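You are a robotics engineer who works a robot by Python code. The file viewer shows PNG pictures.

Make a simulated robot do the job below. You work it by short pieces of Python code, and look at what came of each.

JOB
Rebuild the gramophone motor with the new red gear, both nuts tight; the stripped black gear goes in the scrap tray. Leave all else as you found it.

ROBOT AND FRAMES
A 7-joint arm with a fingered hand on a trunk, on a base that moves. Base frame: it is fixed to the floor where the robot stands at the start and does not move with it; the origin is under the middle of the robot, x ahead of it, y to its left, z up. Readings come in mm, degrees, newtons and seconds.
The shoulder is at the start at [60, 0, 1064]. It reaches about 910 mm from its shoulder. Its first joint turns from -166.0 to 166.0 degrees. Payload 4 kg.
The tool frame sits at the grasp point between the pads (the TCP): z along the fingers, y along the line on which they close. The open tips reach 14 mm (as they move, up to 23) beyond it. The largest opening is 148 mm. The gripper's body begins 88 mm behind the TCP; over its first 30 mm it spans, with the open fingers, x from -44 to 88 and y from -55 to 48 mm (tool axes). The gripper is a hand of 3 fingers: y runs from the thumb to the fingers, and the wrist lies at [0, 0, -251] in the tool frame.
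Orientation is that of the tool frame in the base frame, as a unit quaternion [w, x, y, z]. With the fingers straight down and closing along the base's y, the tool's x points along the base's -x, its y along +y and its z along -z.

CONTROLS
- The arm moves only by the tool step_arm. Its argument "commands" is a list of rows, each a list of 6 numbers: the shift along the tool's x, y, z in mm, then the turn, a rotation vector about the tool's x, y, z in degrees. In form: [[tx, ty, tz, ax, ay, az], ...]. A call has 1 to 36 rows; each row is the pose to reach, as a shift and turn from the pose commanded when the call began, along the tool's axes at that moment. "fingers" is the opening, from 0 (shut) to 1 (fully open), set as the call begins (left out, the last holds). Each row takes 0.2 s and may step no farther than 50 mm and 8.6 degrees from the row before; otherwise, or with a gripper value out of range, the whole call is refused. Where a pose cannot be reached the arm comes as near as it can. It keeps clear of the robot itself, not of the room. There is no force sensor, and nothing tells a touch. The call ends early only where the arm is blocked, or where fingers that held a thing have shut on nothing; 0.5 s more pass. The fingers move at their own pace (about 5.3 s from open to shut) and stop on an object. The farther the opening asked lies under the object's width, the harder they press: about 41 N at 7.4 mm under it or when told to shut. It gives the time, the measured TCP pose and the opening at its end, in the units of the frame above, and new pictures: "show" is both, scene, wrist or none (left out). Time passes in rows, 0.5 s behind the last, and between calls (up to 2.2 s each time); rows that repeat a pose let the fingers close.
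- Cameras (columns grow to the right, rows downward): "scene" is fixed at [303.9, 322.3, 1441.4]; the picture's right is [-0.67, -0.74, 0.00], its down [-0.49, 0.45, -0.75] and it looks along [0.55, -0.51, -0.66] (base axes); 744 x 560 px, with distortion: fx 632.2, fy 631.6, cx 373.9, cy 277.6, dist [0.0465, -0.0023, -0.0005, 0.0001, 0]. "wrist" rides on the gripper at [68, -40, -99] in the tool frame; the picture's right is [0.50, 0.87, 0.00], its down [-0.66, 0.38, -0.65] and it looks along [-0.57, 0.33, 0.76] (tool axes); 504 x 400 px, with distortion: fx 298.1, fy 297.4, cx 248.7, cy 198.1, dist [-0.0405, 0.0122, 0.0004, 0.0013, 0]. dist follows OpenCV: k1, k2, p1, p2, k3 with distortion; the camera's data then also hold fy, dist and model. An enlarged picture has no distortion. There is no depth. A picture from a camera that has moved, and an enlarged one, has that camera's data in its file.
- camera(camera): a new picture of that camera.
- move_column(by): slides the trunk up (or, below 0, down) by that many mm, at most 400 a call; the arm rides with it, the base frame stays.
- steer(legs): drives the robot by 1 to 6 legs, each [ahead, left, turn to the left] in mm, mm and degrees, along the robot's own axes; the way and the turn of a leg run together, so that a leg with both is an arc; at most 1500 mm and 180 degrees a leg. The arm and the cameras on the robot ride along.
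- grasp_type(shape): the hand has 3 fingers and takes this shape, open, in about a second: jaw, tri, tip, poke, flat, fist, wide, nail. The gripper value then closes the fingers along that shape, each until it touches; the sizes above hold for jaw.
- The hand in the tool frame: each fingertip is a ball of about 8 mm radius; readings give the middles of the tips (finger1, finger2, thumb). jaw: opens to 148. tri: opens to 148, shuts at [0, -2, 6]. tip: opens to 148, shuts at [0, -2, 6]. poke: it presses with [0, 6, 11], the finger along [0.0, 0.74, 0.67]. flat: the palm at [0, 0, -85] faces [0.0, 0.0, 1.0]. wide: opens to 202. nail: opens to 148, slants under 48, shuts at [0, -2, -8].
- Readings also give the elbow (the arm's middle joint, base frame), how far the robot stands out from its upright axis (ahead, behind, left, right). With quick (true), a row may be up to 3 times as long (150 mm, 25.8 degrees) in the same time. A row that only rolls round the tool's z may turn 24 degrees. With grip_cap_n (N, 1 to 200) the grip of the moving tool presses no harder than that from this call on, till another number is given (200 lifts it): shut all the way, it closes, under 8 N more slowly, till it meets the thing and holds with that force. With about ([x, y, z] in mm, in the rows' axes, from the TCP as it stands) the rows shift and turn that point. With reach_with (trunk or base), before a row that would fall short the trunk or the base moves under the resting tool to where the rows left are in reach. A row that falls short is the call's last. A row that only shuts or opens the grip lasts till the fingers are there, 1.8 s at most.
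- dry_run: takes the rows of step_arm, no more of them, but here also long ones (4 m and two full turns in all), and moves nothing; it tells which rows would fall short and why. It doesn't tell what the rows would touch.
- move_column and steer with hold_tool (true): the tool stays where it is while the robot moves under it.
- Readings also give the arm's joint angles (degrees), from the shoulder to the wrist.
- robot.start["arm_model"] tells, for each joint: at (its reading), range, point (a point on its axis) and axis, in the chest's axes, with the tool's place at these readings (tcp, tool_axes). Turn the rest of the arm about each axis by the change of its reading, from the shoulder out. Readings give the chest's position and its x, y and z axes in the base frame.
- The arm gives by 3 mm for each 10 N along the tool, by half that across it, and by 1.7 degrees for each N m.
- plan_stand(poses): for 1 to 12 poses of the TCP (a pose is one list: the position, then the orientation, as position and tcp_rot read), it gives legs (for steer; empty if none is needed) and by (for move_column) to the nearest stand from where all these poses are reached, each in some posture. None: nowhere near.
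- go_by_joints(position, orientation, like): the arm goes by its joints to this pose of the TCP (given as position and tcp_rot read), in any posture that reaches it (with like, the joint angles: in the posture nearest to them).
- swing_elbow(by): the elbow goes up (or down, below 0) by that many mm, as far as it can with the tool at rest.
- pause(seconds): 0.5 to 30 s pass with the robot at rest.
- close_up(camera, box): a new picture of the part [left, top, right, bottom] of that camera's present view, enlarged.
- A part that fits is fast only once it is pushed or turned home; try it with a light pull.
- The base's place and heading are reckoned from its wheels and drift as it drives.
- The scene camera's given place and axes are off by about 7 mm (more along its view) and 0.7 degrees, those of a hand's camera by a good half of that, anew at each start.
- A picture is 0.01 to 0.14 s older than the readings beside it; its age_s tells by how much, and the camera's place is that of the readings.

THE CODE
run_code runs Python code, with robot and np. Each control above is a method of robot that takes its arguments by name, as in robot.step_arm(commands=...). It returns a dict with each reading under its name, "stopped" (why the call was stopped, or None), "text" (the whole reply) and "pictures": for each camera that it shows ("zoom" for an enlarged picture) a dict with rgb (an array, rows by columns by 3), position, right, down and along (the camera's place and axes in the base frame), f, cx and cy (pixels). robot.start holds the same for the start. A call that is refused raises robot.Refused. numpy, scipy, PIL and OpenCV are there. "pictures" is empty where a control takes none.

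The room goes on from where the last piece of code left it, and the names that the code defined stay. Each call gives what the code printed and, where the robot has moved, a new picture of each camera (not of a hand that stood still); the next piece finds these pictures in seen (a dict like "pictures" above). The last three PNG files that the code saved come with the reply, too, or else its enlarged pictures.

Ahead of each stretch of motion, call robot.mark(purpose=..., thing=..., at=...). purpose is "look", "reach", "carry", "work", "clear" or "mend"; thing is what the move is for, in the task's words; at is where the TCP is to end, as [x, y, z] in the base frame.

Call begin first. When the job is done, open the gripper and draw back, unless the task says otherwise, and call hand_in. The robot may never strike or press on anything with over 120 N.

Request:
begin()

```text
The code runs in /workdir/runs/start0.
clock: 0.0
position: [385.4, -92.1, 991.4]
tcp_rot: [0.001, 0.0, 1.0, 0.0]
finger_gap: 147.7
shape: jaw
fingertips: [[71.1, 41.3, 6.5], [-71.4, 41.3, 6.7], [-0.3, -82.5, 5.5]]
joint angles: [8.0, 2.7, -7.9, 122.4, 0.5, 54.9, -106.1]
elbow: [110.1, -13.2, 1397.2]
trunk travel left (down, up): [-499.0, 91.0]
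robot x, y, heading: [1.2, -0.0, 0.2]
stands out: [468.0, 285.0, 338.0, 261.0]
chest position: [-0.3, -0.5, 1064.2]
chest axes: [[1.0, 0.0, 0.0], [0.0, 1.0, 0.0], [0.0, 0.0, 1.0]]
at 0 s; pictures: scene, wrist
```

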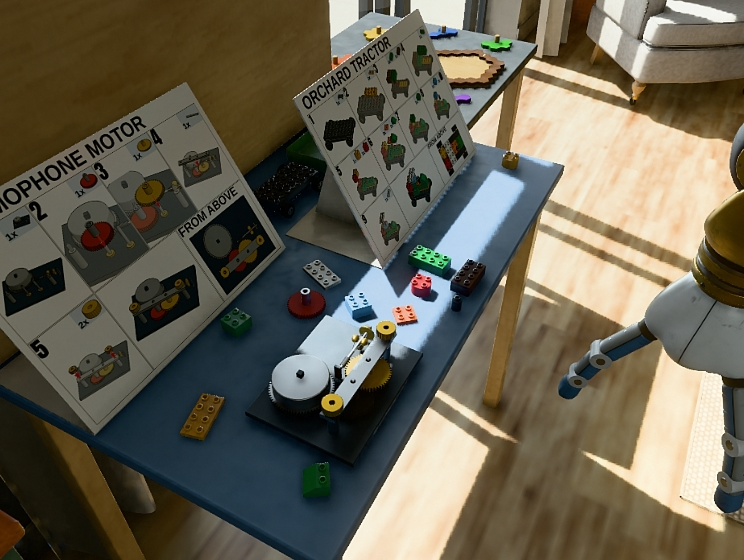

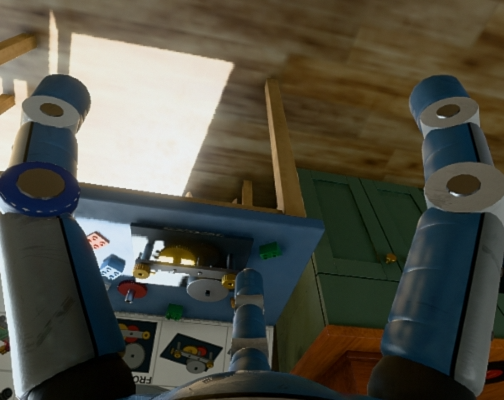

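```python
print({k:v for k,v in robot.start.items() if k not in('pictures','text')})
for c,p in robot.start['pictures'].items():
    print(c,{k:v for k,v in p.items() if k!='rgb'})
from PIL import Image
def zoom(cam,box,name=None):
    r=robot.close_up(camera=cam,box=box)
    p=r['pictures']['zoom']
    if name: Image.fromarray(p['rgb']).save(name)
    return p
z1=zoom('scene',[230,290,440,470],'a.png')
z2=zoom('scene',[0,80,290,300],'b.png')
z3=zoom('scene',[0,220,290,440],'c.png')
print({k:v for k,v in z1.items() if k!='rgb'},z1['rgb'].shape)
```

```text
{'stopped': None, 'clock': 0.0, 'position': [385.4, -92.1, 991.4], 'tcp_rot': [0.001, 0.0, 1.0, 0.0], 'finger_gap': 147.7, 'shape': 'jaw', 'fingertips': [[71.1, 41.3, 6.5], [-71.4, 41.3, 6.7], [-0.3, -82.5, 5.5]], 'joint angles': [8.0, 2.7, -7.9, 122.4, 0.5, 54.9, -106.1], 'elbow': [110.1, -13.2, 1397.2], 'trunk travel left (down, up)': [-499.0, 91.0], 'robot x, y, heading': [1.2, -0.0, 0.2], 'stands out': [468.0, 285.0, 338.0, 261.0], 'chest position': [-0.3, -0.5, 1064.2], 'chest axes': [[1.0, 0.0, 0.0], [0.0, 1.0, 0.0], [0.0, 0.0, 1.0]], 'arm_model': {'at': [8.01, 2.73, -7.86, 122.41, 0.45, 54.88, -106.13], 'range': [[-164.0, 164.0], [-84.0, 118.0], [-147.0, 147.0], [2.0, 147.0], [-164.0, 164.0], [-115.0, 115.0], [-172.0, 172.0]], 'point': [[60.0, 0.0, -161.7], [60.0, 0.0, 0.2], [64.7, -0.7, 101.1], [110.9, -12.3, 334.7], [212.5, -41.4, 305.0], [385.3, -91.3, 178.5], [385.3, -91.3, 108.5]], 'axis': [[0.0, 0.0, -1.0], [0.1394, 0.9902, 0.0], [0.0472, -0.0067, 0.9989], [0.2734, 0.9619, -0.0065], [0.7858, -0.2272, -0.5753], [0.2778, 0.9606, 0.0], [0.0, 0.0, -1.0]], 'slides': [False, False, False, False, False, False, False], 'tcp': [385.3, -91.3, -72.2], 'tool_axes': [[-1.0, 0.0, 0.0], [0.0, 1.0, 0.0], [0.0, 0.0, -1.0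]]}}
scene {'position': array([ 303.9,  322.3, 1441.4]), 'right': array([-0.6747, -0.7381,  0.    ]), 'down': array([-0.4893,  0.4472, -0.7487]), 'along': array([ 0.5527, -0.5051, -0.6629]), 'f': 632.2, 'cx': 373.9, 'cy': 277.6, 'fy': 631.6, 'dist': array([ 0.0465, -0.0023, -0.0005,  0.0001,  0.    ]), 'model': 'radial', 'age_s': 0.062}
wrist {'position': array([ 317.6, -130.9, 1090.1]), 'right': array([-0.5008,  0.8655,  0.    ]), 'down': array([0.6551, 0.3791, 0.6536]), 'along': array([ 0.5656,  0.3273, -0.7569]), 'f': 298.1, 'cx': 248.7, 'cy': 198.1, 'fy': 297.4, 'dist': array([-0.0405,  0.0122,  0.0004,  0.0013,  0.    ]), 'model': 'radial', 'age_s': 0.092}
{'position': array([ 303.9,  322.3, 1441.4]), 'right': array([-0.6747, -0.7381,  0.    ]), 'down': array([-0.4893,  0.4472, -0.7487]), 'along': array([ 0.5527, -0.5051, -0.6629]), 'f': 1988.5, 'cx': 493.8, 'cy': -39.0, 'age_s': 0.062} (564, 744, 3)
at 0 s; pictures: a.png, b.png, c.png
```

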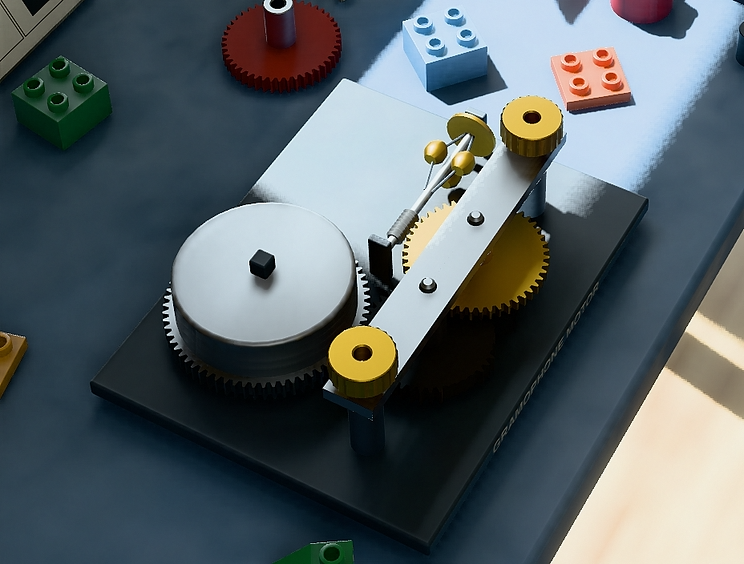

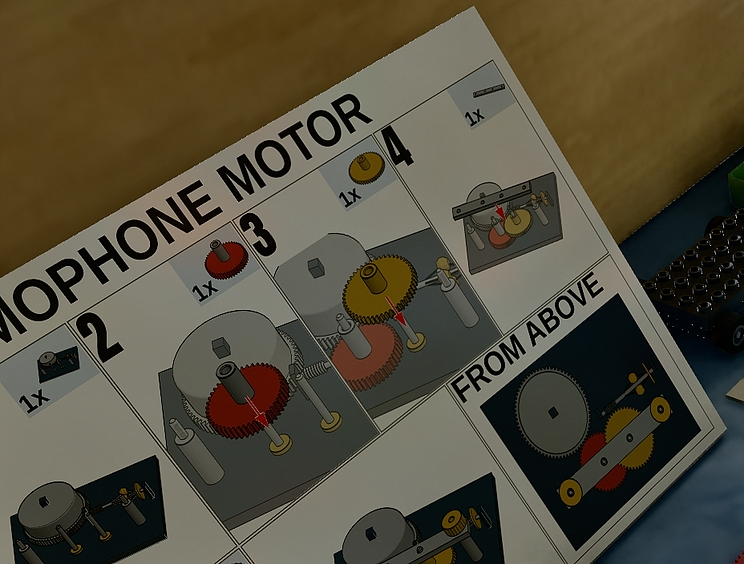

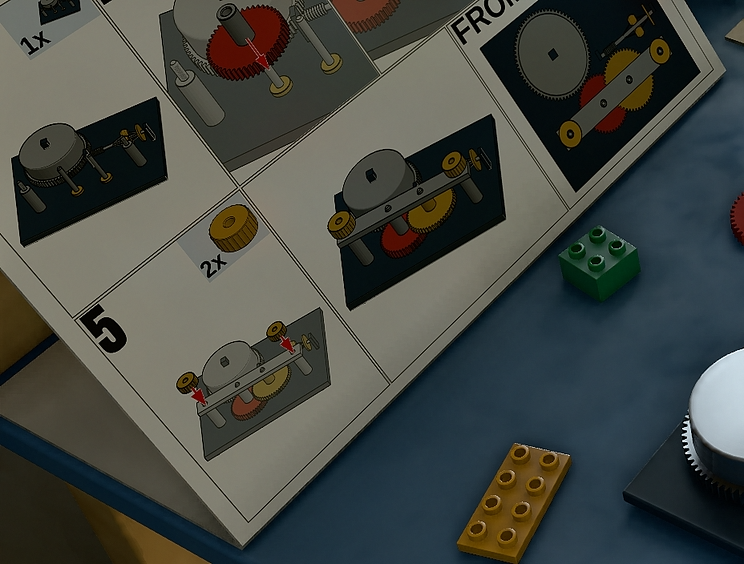

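```python
def bright(p,g=0.6,name='a.png'):
    a=(np.clip(p['rgb']/255.,0,1)**g*255).astype(np.uint8)
    Image.fromarray(a).save(name)
bright(zoom('scene',[240,100,400,260]),0.6,'a.png')
bright(zoom('scene',[320,0,580,200]),0.8,'b.png')
bright(zoom('scene',[300,310,420,430]),0.55,'c.png')
```

```text
at 0 s; pictures: a.png, b.png, c.png
```

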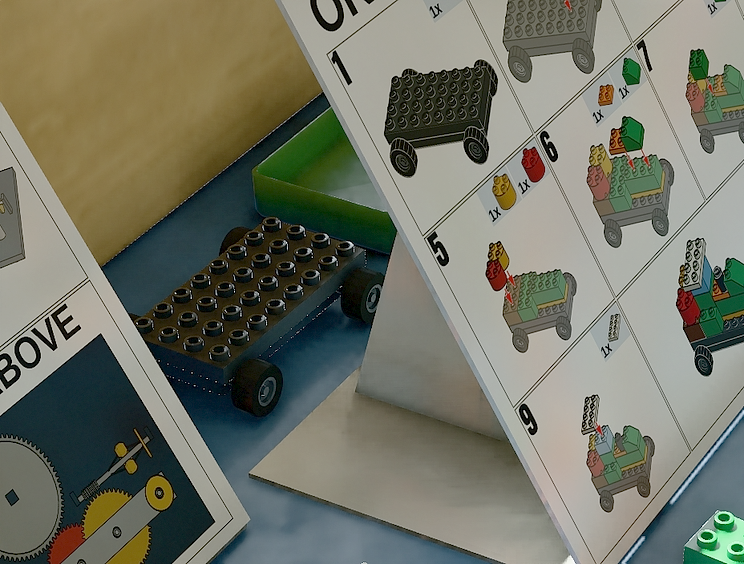

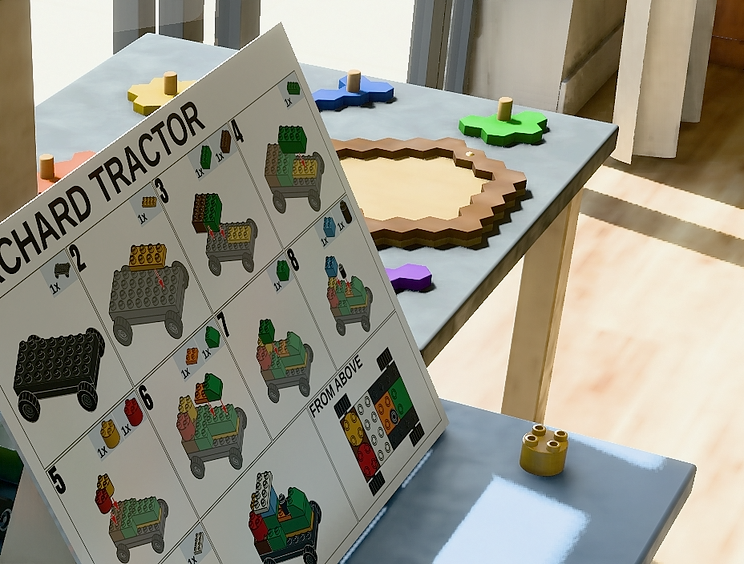

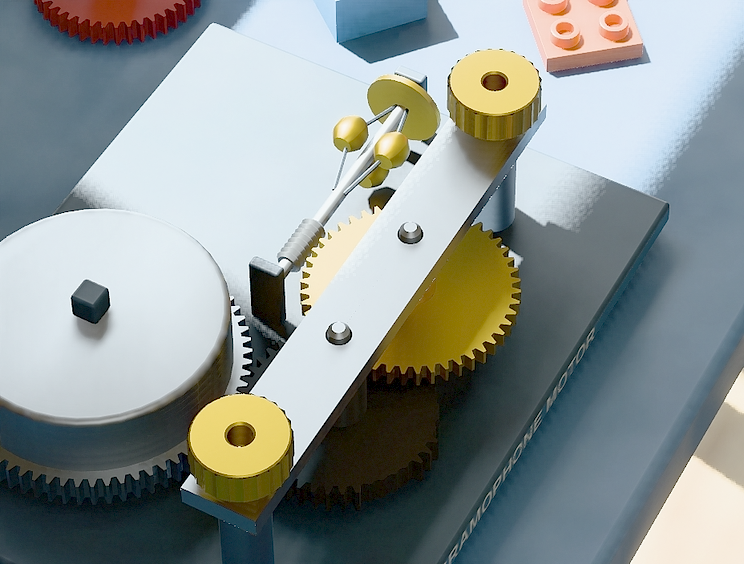

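```python
bright(zoom('scene',[50,160,200,290]),0.6,'a.png')
bright(zoom('wrist',[80,190,320,330]),0.6,'b.png')
bright(zoom('scene',[270,250,390,340]),0.6,'c.png')
```

```text
at 0 s; pictures: a.png, b.png, c.png
```

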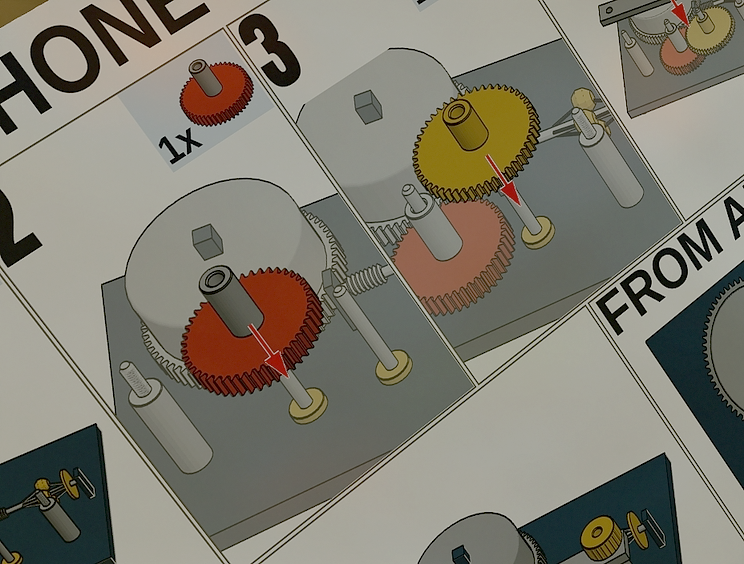

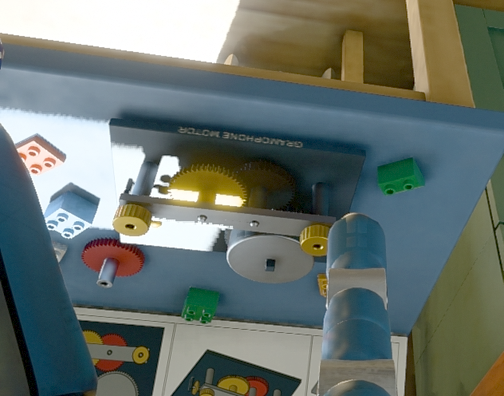

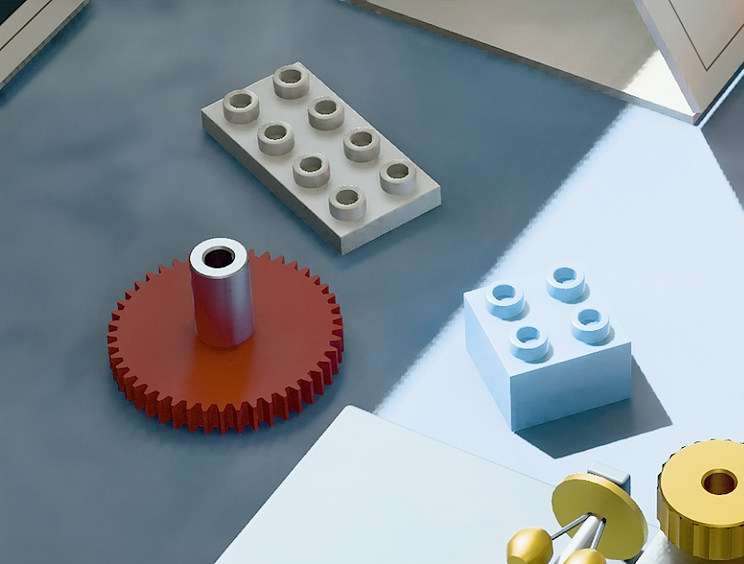

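```python
import cv2
from scipy.spatial.transform import Rotation as Rot
from PIL import ImageDraw
np.set_printoptions(precision=2,suppress=True,linewidth=150)
def ray(p,u,v):
    fy=p.get('fy',p['f'])
    if 'dist' in p and p['dist'] is not None:
        K=np.array([[p['f'],0,p['cx']],[0,fy,p['cy']],[0,0,1.]])
        x,y=cv2.undistortPoints(np.array([[[u,v]]],float),K,np.array(p['dist']))[0,0]
    else:
        x=(u-p['cx'])/p['f']; y=(v-p['cy'])/fy
    d=x*np.array(p['right'])+y*np.array(p['down'])+np.array(p['along'])
    return np.array(p['position'],float),d/np.linalg.norm(d)
def proj(p,X):
    X=np.atleast_2d(np.array(X,float))-np.array(p['position'])
    x=X@np.array(p['right']);y=X@np.array(p['down']);z=X@np.array(p['along'])
    x=x/z;y=y/z
    if 'dist' in p and p['dist'] is not None:
        k1,k2,p1,p2,k3=p['dist'];r2=x*x+y*y;s=1+k1*r2+k2*r2**2+k3*r2**3
        x,y=x*s+2*p1*x*y+p2*(r2+2*x*x),y*s+p1*(r2+2*y*y)+2*p2*x*y
    return np.stack([p['f']*x+p['cx'],p.get('fy',p['f'])*y+p['cy']],1)
def tri(*rays):
    A=np.zeros((3,3));b=np.zeros(3)
    for o,d in rays:
        M=np.eye(3)-np.outer(d,d);A+=M;b+=M@o
    X=np.linalg.solve(A,b)
    return X,[round(float(np.linalg.norm(np.cross(X-o,d))),2) for o,d in rays]
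def onz(p,u,v,z):
    o,d=ray(p,u,v);return o+d*(z-o[2])/d[2]
S0=robot.start['pictures']['scene'];W0=robot.start['pictures']['wrist']
zw=zoom('wrist',[80,190,320,330])
pairs={'nutR':((531,117),(131,226)),'nutL':((361,353),(318,243)),'pinY':((475,216),(202,220)),'pinB':((428,283),(254,225)),
'red':((279,4),(104,284)),'c1':((648,199),(110,123)),'c2':((430,540),(366,154)),'sq':((262,258),(270,269))}
for k,(a,b) in pairs.items():
    print(k,*tri(ray(z1,*a),ray(zw,*b)))
zw2=zoom('wrist',[115,215,255,310]);
Image.fromarray((np.clip(zw2['rgb']/255.,0,1)**0.6*255).astype(np.uint8)).resize((1008,800),Image.LANCZOS).save('a.png')
```

```text
nutR [725.16 -83.89 831.61] [2.71, 2.71]
nutL [681.46  45.32 827.55] [2.04, 2.04]
pinY [709.2  -37.67 819.08] [1.69, 1.69]
pinB [696.56  -1.1  818.11] [1.41, 1.41]
red [887.78 -71.66 793.08] [2.97, 2.97]
c1 [ 691.72 -124.76  776.69] [2.55, 2.55]
c2 [629.28  57.23 773.74] [1.91, 1.91]
sq [754.63  38.08 813.17] [1.86, 1.86]
at 0 s; pictures: a.png
```

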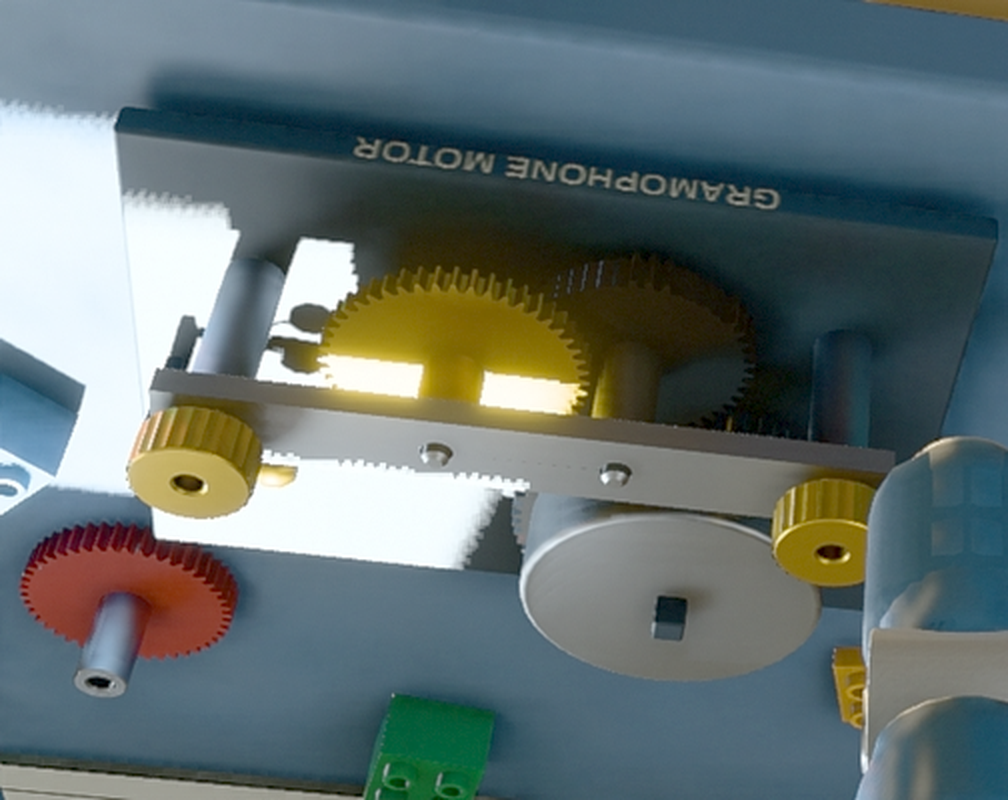

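```python
def ortho(p,z,x0,x1,y0,y1,s=1.0,g=0.7,grid=50,name='a.png'):
    # image up = +x, left = +y
    H=int((x1-x0)*s);W=int((y1-y0)*s)
    yy,xx=np.meshgrid(y1-(np.arange(W)+.5)/s,x1-(np.arange(H)+.5)/s)
    P=np.stack([xx.ravel(),yy.ravel(),np.full(xx.size,z)],1)
    uv=proj(p,P).reshape(H,W,2).astype(np.float32)
    im=cv2.remap(p['rgb'],uv[...,0],uv[...,1],cv2.INTER_CUBIC)
    im=Image.fromarray(((im/255.)**g*255).astype(np.uint8));d=ImageDraw.Draw(im,'RGBA')
    if grid:
        for x in np.arange(np.ceil(x0/grid)*grid,x1,grid):
            d.line([(0,(x1-x)*s),(W,(x1-x)*s)],fill=(255,255,0,70));d.text((2,(x1-x)*s),str(int(x)),fill=(255,0,0,255))
        for y in np.arange(np.ceil(y0/grid)*grid,y1,grid):
            d.line([((y1-y)*s,0),((y1-y)*s,H)],fill=(255,255,0,70));d.text(((y1-y)*s,2),str(int(y)),fill=(255,0,0,255))
    if name: im.save(name)
    return im
ortho(S0,762,500,1400,-800,350,0.9)
print(onz(S0,287,152,790),onz(S0,302,128,790))
zc=zoom('scene',[270,250,390,340])
for z in (755,765,775):
    a=onz(zc,291,76,z);b=onz(zc,398,172,z);print(z,np.linalg.norm(a-b))
```

```text
[1243.65 -301.41  790.  ] [1301.61 -383.76  790.  ]
755 50.06628441289824
765 49.33688050245397
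775 48.6074765920097
at 0 s; pictures: a.png
```

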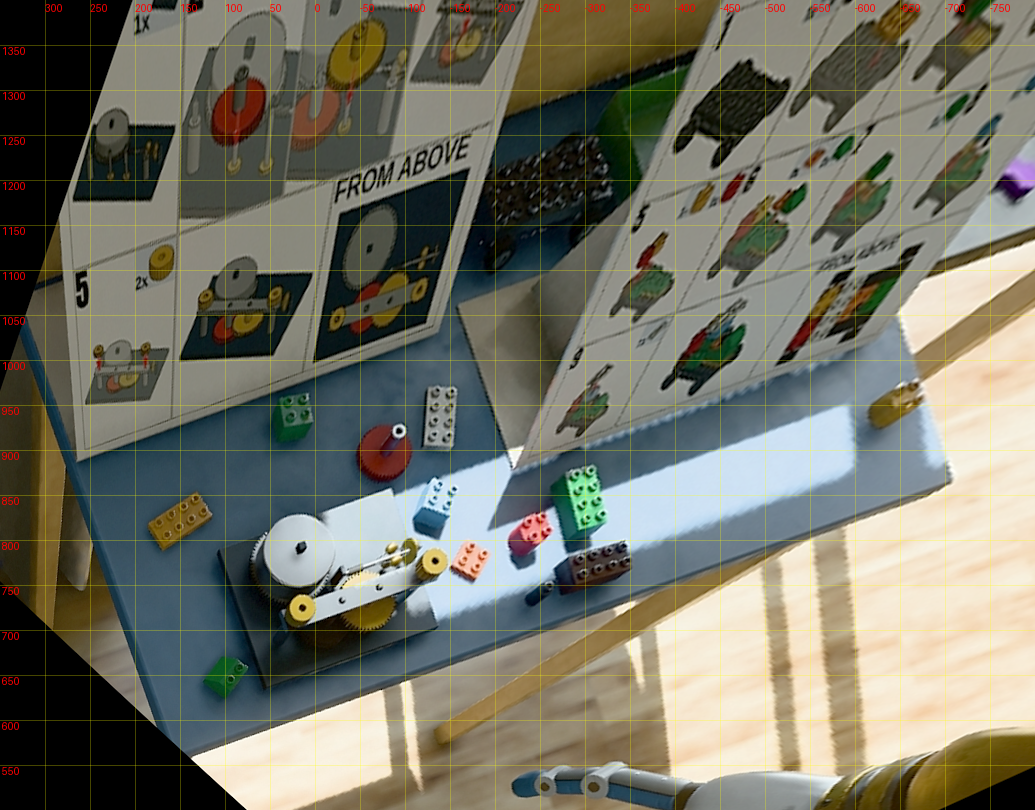

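```python
def sheet(bl,br,tl,tr):
    A=onz(S0,*bl,766);B=onz(S0,*br,766);e=(B-A)/np.linalg.norm(B-A)
    out=[A,B]
    for P,uv in((A,tl),(B,tr)):
        if uv is None: continue
        o,d=ray(S0,*uv);t=((P-o)@e)/(d@e);out.append(o+t*d)
    return out
for q in sheet((383,268),(477,157),(292,99),(419,9)): print(q)
print()
for q in sheet((95,434),(286,247),None,(187,82)): print(q)
# table corner and leg from the wrist camera
print(onz(W0,325,221,763),onz(W0,275,80,0),onz(S0,492,405,0))
bright(zoom('wrist',[300,200,504,400]),0.55,'a.png')
bright(zoom('scene',[270,110,350,190]),0.45,'b.png')
bright(zoom('scene',[0,340,280,560]),0.5,'c.png')
```

```text
[ 874.5  -219.37  766.  ]
[ 999.71 -599.42  766.  ]
[1020.21 -171.36 1024.72]
[1139.13 -553.48 1033.47]

[884.22 263.65 766.  ]
[1026.09 -134.9   766.  ]
[1165.57  -85.25 1027.09]
[543.41 136.92 763.  ] [595.25 139.34   0.  ] [ 886.33 -656.88    0.  ]
at 0 s; pictures: a.png, b.png, c.png
```

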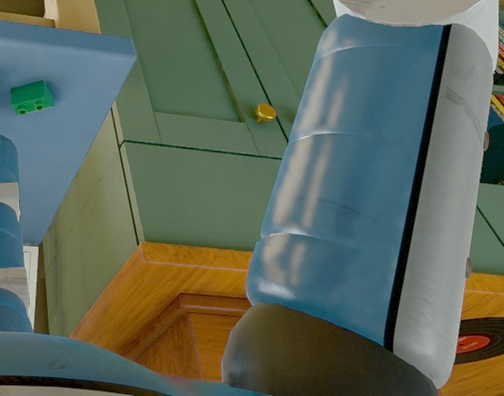

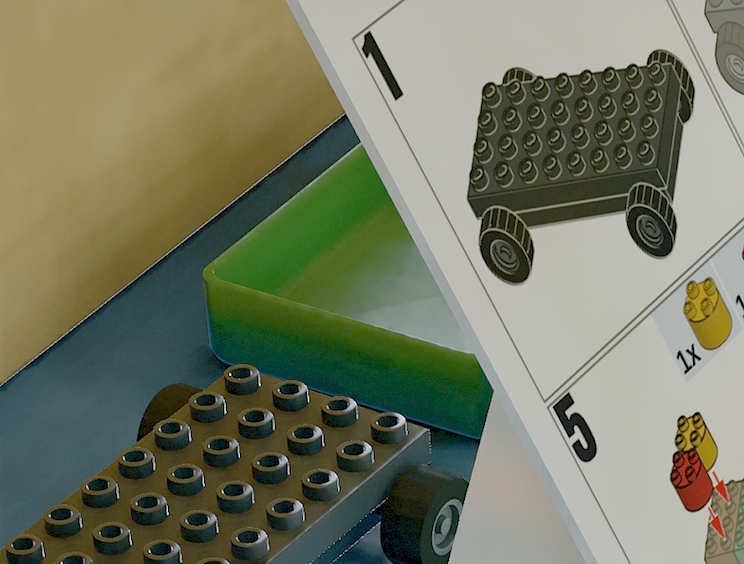

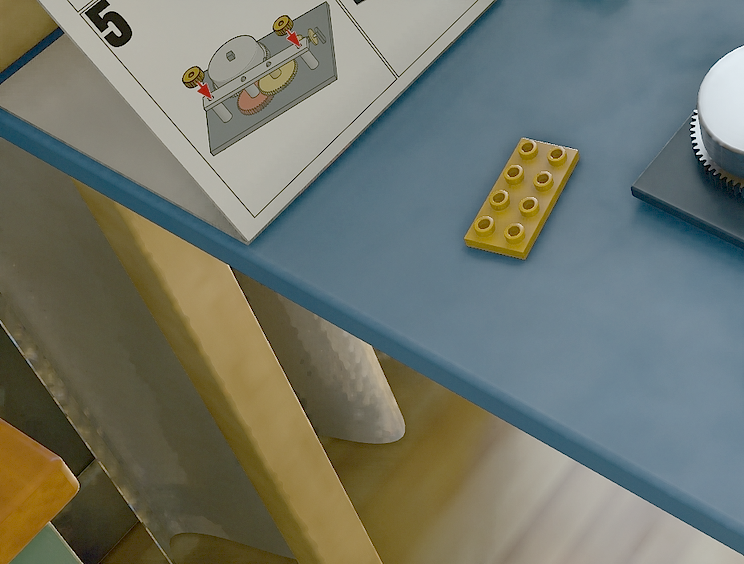

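```python
print(onz(W0,299,168,0),onz(W0,424,190,0))
def show(r,keys=('stopped','clock','position','tcp_rot','finger_gap','fingertips','joint angles','elbow','robot x, y, heading','stands out','chest position')):
    print({k:r.get(k) for k in keys})
robot.mark(purpose='reach',thing='nut of the gramophone motor',at=[623,62,991])
r=robot.steer(legs=[[223,-140,33]])
show(r);last=r
print({k:v for k,v in r['pictures']['scene'].items() if k!='rgb'})
```

```text
[866.7  445.25   0.  ] [ 669.01 1038.21    0.  ]
{'stopped': None, 'clock': 2.4, 'position': [620.6, 64.6, 992.3], 'tcp_rot': [0.0, -0.284, 0.959, 0.0], 'finger_gap': 147.7, 'fingertips': [[71.1, 41.3, 6.5], [-71.4, 41.3, 6.7], [-0.3, -82.5, 5.5]], 'joint angles': [8.0, 2.7, -7.9, 122.4, 0.5, 54.9, -106.1], 'elbow': [345.6, -17.8, 1400.7], 'robot x, y, heading': [248.2, -68.8, 33.1], 'stands out': [468.0, 329.0, 338.0, 316.0], 'chest position': [247.1, -68.1, 1062.5]}
{'position': array([ 303.9,  322.3, 1441.4]), 'right': array([-0.67, -0.74,  0.  ]), 'down': array([-0.49,  0.45, -0.75]), 'along': array([ 0.55, -0.51, -0.66]), 'f': 632.2, 'cx': 373.9, 'cy': 277.6, 'fy': 631.6, 'dist': array([ 0.05, -0.  , -0.  ,  0.  ,  0.  ]), 'model': 'radial', 'age_s': 0.07}
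at 2 s; pictures: scene, wrist
```

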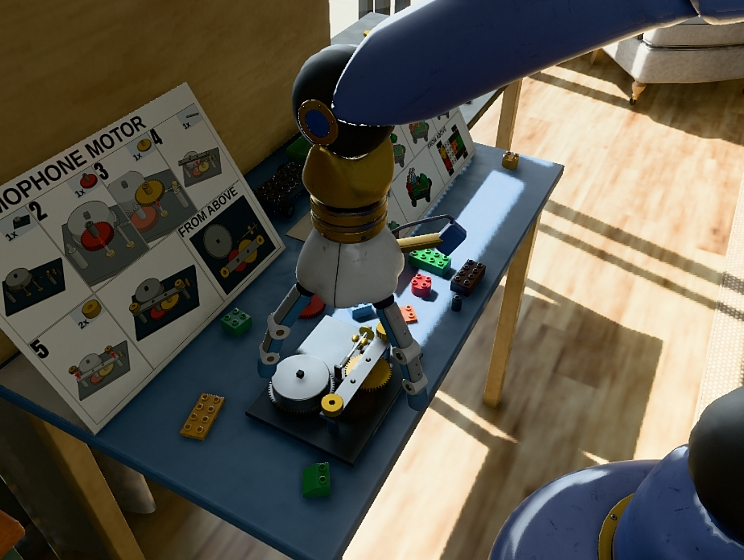

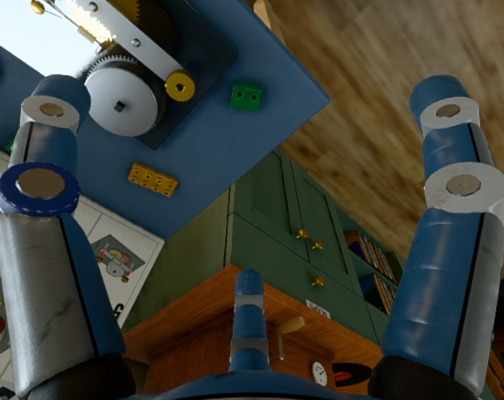

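```python
W1=seen['wrist'];print({k:v for k,v in W1.items() if k!='rgb'})
bright(zoom('wrist',[270,210,400,340]),0.6,'a.png')
w1a=zoom('wrist',[60,0,230,135]);bright(w1a,0.6,'b.png')
bright(zoom('scene',[240,180,480,420]),0.6,'c.png')
```

```text
{'position': array([ 584.5,   -5.1, 1089.8]), 'right': array([-0.89,  0.46,  0.  ]), 'down': array([0.35, 0.67, 0.65]), 'along': array([ 0.3 ,  0.58, -0.76]), 'f': 298.1, 'cx': 248.7, 'cy': 198.1, 'fy': 297.4, 'dist': array([-0.04,  0.01,  0.  ,  0.  ,  0.  ]), 'model': 'radial', 'age_s': 0.066}
at 2 s; pictures: a.png, b.png, c.png
```

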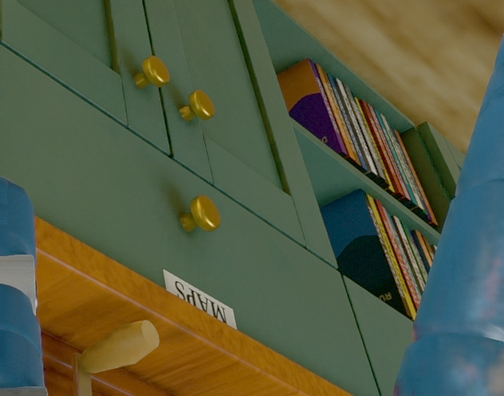

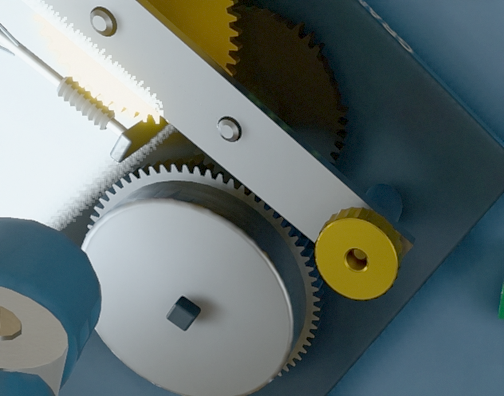

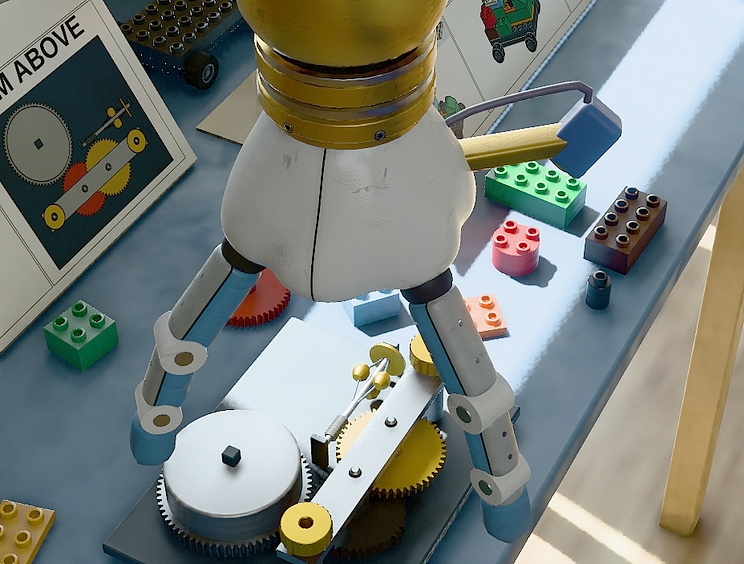

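```python
from scipy.spatial.transform import Slerp
R0=np.diag([-1.,1,-1])
def Rz(a): return Rot.from_euler('z',a,degrees=True).as_matrix()
def Rpsi(psi,tilt=(0,0,0)): return Rot.from_rotvec(np.radians(tilt)).as_matrix()@Rz(psi)@R0
def q2R(q): return Rot.from_quat([q[1],q[2],q[3],q[0]]).as_matrix()
def psi_of(R): M=R@R0; return np.degrees(np.arctan2(M[1,0]-M[0,1],M[0,0]+M[1,1]))
class C: pass
cmd=C();cmd.p=np.array(last['position'],float);cmd.psi=psi_of(q2R(last['tcp_rot']));cmd.tilt=np.zeros(3)
LOG=[]
def rows_for(way,v=40,w=8.4,hold=0,pre=0):
    # way: list of (pos,psi[,step[,tilt]])
    p0,a0,t0=cmd.p.copy(),cmd.psi,cmd.tilt.copy();Rc=Rpsi(a0,t0);rows=[[0.]*6]*pre
    p,a,t=p0,a0,t0
    for wp in way:
        q=p if wp[0] is None else np.array(wp[0],float);b=a if wp[1] is None else wp[1]
        vv=wp[2] if len(wp)>2 and wp[2] else v
        tt=np.array(wp[3],float) if len(wp)>3 else t
        n=max(1,int(np.ceil(max(np.linalg.norm(q-p)/vv,np.hypot(b-a,np.linalg.norm(tt-t))/w)-1e-9)))
        for i in range(1,n+1):
            s=i/n;P=p+(q-p)*s;R=Rpsi(a+(b-a)*s,t+(tt-t)*s)
            rows.append([float(x) for x in list(Rc.T@(P-p0))+list(np.degrees(Rot.from_matrix(Rc.T@R).as_rotvec()))])
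        p,a,t=q,b,tt
    rows+= [rows[-1]]*hold
    return rows,(p,a,t)
def go(way,gap=None,v=40,w=8.4,hold=0,pre=0,cap=None,pic=None,quiet=False):
    global last
    rows,end=rows_for(way,v,w,hold,pre)
    assert len(rows)<=36,len(rows)
    kw={}
    if gap is not None: kw['fingers']=float(np.clip(gap/148.,0,1))
    if cap is not None: kw['grip_cap_n']=cap
    if pic: kw['show']=pic
    r=robot.step_arm(commands=rows,**kw);last=r
    cmd.p,cmd.psi,cmd.tilt=end
    LOG.append((cmd.p.copy(),cmd.psi,{k:v for k,v in r.items() if k!='pictures'}))
    dR=np.degrees(Rot.from_matrix(q2R(r['tcp_rot'])@Rpsi(cmd.psi,cmd.tilt).T).as_rotvec())
    if not quiet: print('t',r['clock'],'cmd',cmd.p,round(cmd.psi,1),'err',np.array(r['position'])-cmd.p,dR,'gap',r['finger_gap'],r['fingertips'],'j7',r['joint angles'][6])
    if r['stopped']: print('STOPPED',r['text']); raise RuntimeError('stopped')
    return r
VIEWS=[]
def snap(pts,half=42,tag=''):
    """pictures at rest: the whole wrist view and enlargements round the given points"""
    p=robot.camera(camera='wrist')['pictures']['wrist']
    V={'p':cmd.p.copy(),'R':Rpsi(cmd.psi,cmd.tilt),'psi':cmd.psi,'full':p,'z':{},'tag':tag,'meas':np.array(last['position']),'Rm':q2R(last['tcp_rot']),'tips':np.array(last['fingertips'])}
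    for k,X in pts.items():
        u,v=proj(p,X)[0]
        if (np.array(X)-p['position'])@p['along']>0 and 0<u<504 and 0<v<400:
            hv=half*400/504
            u=np.clip(u,half,504-half);v=np.clip(v,hv,400-hv)
            V['z'][k]=zoom('wrist',[int(u-half),int(v-hv),int(u+half),int(v+hv)])
    VIEWS.append(V);return V
PT={'nutR':[724,-83,831],'nutL':[680,45,829],'pinY':[708,-37,819],'pinB':[696,-1,819],'sq':[754,38,813],'red':[887,-71,793]}
snap(PT)
robot.mark(purpose='reach',thing='left nut',at=[680,45,822])
for wp in [([640,58,962],-35),([660,52,932],-105),([674,47,905],-175),([680,45,880],-243)]:
    go([wp],gap=48);snap(PT)
def sheet_of(ims,cols,name,g=0.65):
    h,w=ims[0].shape[:2];rws=-(-len(ims)//cols);A=np.zeros((rws*h,cols*w,3),np.uint8)
    for i,m in enumerate(ims): m=m[:h,:w];A[i//cols*h:i//cols*h+m.shape[0],i%cols*w:i%cols*w+m.shape[1]]=m
    Image.fromarray(((A/255.)**g*255).astype(np.uint8)).save(name)
sheet_of([V['full']['rgb'] for V in VIEWS[1:]],2,'a.png')
print([list(V['z']) for V in VIEWS]);show(last)
```

```text
t 4.6 cmd [640.  58. 962.] -35 err [ 0.5 -0.6 -1.2] [-0.33  0.1  -0.38] gap 47.6 [[23.4, 13.0, 5.1], [-23.0, 13.9, 4.7], [0.3, -30.6, 4.9]] j7 -41.1
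t 7.0 cmd [660.  52. 932.] -105 err [ 0.4 -0.8 -0.7] [ 0.16 -0.02  0.05] gap 48.2 [[27.8, 16.4, 5.9], [-28.4, 15.4, 5.7], [0.3, -31.3, 5.6]] j7 21.7
t 9.2 cmd [674.  47. 905.] -175 err [-1.   0.6 -1. ] [-0.12  0.22 -0.19] gap 48.2 [[27.8, 16.4, 5.9], [-28.4, 15.4, 5.7], [0.3, -31.3, 5.6]] j7 82.3
t 11.4 cmd [680.  45. 880.] -243 err [-0.9  0.1  0.4] [-0.04  0.16 -0.09] gap 48.2 [[27.8, 16.4, 5.9], [-28.4, 15.4, 5.7], [0.3, -31.3, 5.6]] j7 137.1
[['nutL', 'pinB', 'sq'], ['nutR', 'nutL', 'pinY', 'pinB', 'sq', 'red'], ['nutR', 'nutL', 'pinY', 'pinB', 'sq', 'red'], ['nutR', 'nutL', 'pinY', 'pinB'], ['nutL', 'pinB']]
{'stopped': None, 'clock': 11.4, 'position': [679.1, 45.1, 880.4], 'tcp_rot': [0.001, 0.852, -0.523, -0.001], 'finger_gap': 48.2, 'fingertips': [[27.8, 16.4, 5.9], [-28.4, 15.4, 5.7], [0.3, -31.3, 5.6]], 'joint angles': [-17.6, 30.1, -46.6, 119.2, 31.7, 43.9, 137.1], 'elbow': [438.7, 95.3, 1344.3], 'robot x, y, heading': [247.8, -68.8, 33.1], 'stands out': [497.0, 329.0, 338.0, 316.0], 'chest position': [247.3, -69.4, 1064.5]}
at 11 s; pictures: scene, wrist, a.png
```

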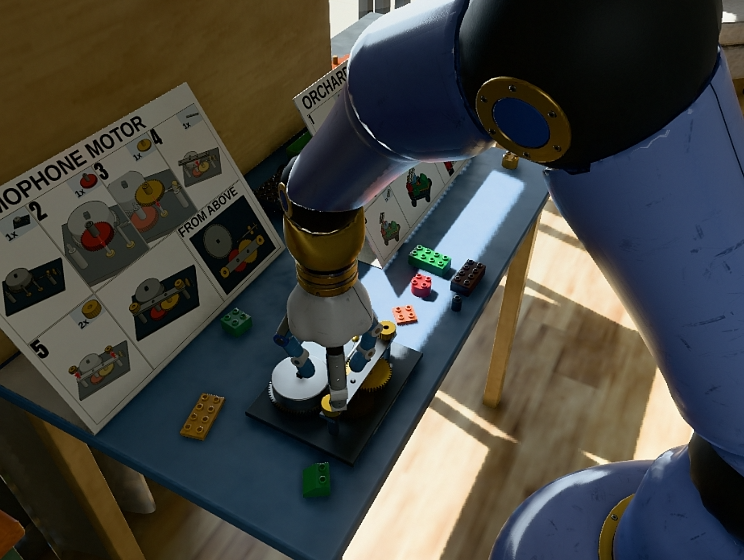

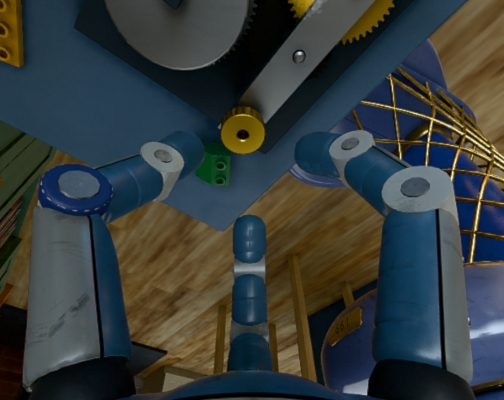

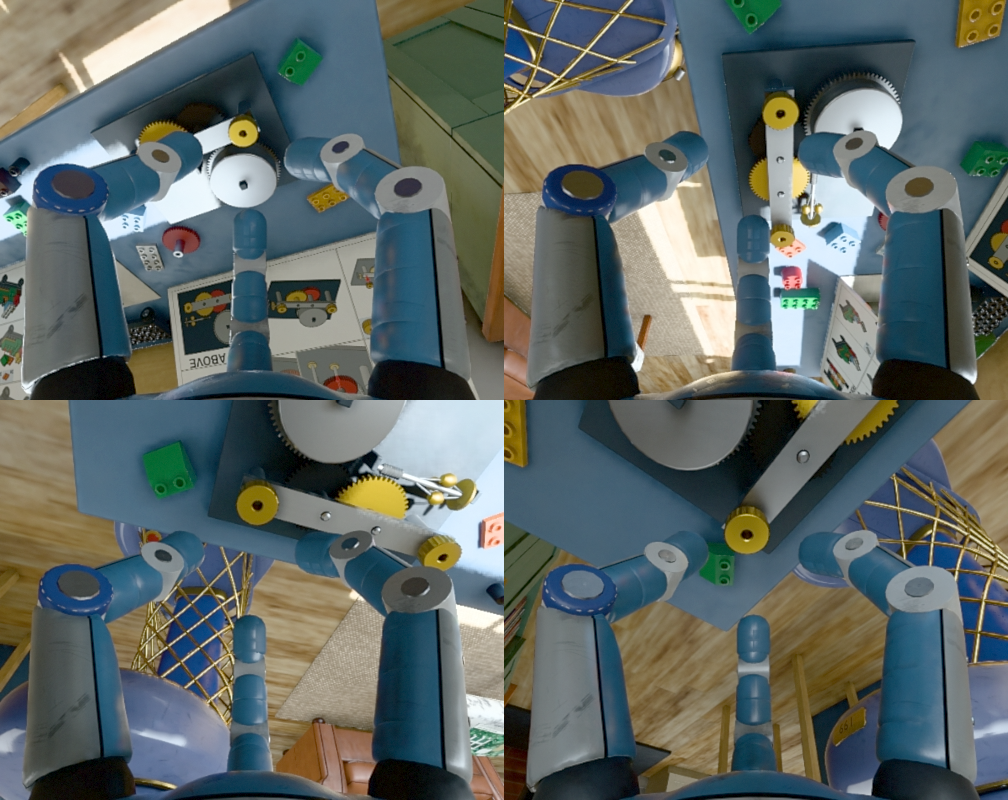

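```python
sheet_of([V['z']['nutL']['rgb'] for V in VIEWS]+[VIEWS[3]['z']['nutR']['rgb']],3,'a.png')
sheet_of([VIEWS[i]['z'][k]['rgb'] for i,k in [(0,'pinB'),(2,'pinB'),(3,'pinB'),(4,'pinB'),(2,'pinY'),(3,'pinY')]],3,'b.png')
sheet_of([VIEWS[i]['z'][k]['rgb'] for i,k in [(0,'sq'),(1,'sq'),(2,'sq'),(2,'nutR'),(1,'red'),(2,'red')]],3,'c.png')
print([ (V['z']['nutL']['rgb'].shape,V['z']['nutL']['f']) for V in VIEWS])
for V in VIEWS:
    p=V['full'];print(V['Rm'].T@(p['position']-V['meas']),np.round(V['Rm'].T@np.stack([p['right'],p['down'],p['along']],1),4).ravel().tolist())
```

```text
[((396, 504, 3), 1697.8), ((396, 504, 3), 1738.2), ((396, 504, 3), 1757.9), ((396, 504, 3), 1729.5), ((396, 504, 3), 1738.2)]
[ 68.23 -38.8  -97.5 ] [0.4985, -0.6562, -0.5664, 0.867, 0.3768, 0.3265, -0.0008, -0.6538, 0.7567]
[ 68.92 -40.55 -96.6 ] [0.5014, -0.6544, -0.5661, 0.8652, 0.3782, 0.3292, -0.0014, -0.6548, 0.7558]
[ 68.8  -41.11 -98.69] [0.4978, -0.6552, -0.5683, 0.8673, 0.3762, 0.326, 0.0004, -0.6552, 0.7554]
[ 68.24 -37.99 -99.15] [0.4985, -0.6551, -0.5678, 0.867, 0.3778, 0.3253, 0.0014, -0.6543, 0.7562]
[ 69.32 -39.2  -97.45] [0.4991, -0.6552, -0.5672, 0.8666, 0.3761, 0.328, -0.0016, -0.6552, 0.7555]
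at 11 s; pictures: a.png, b.png, c.png
```

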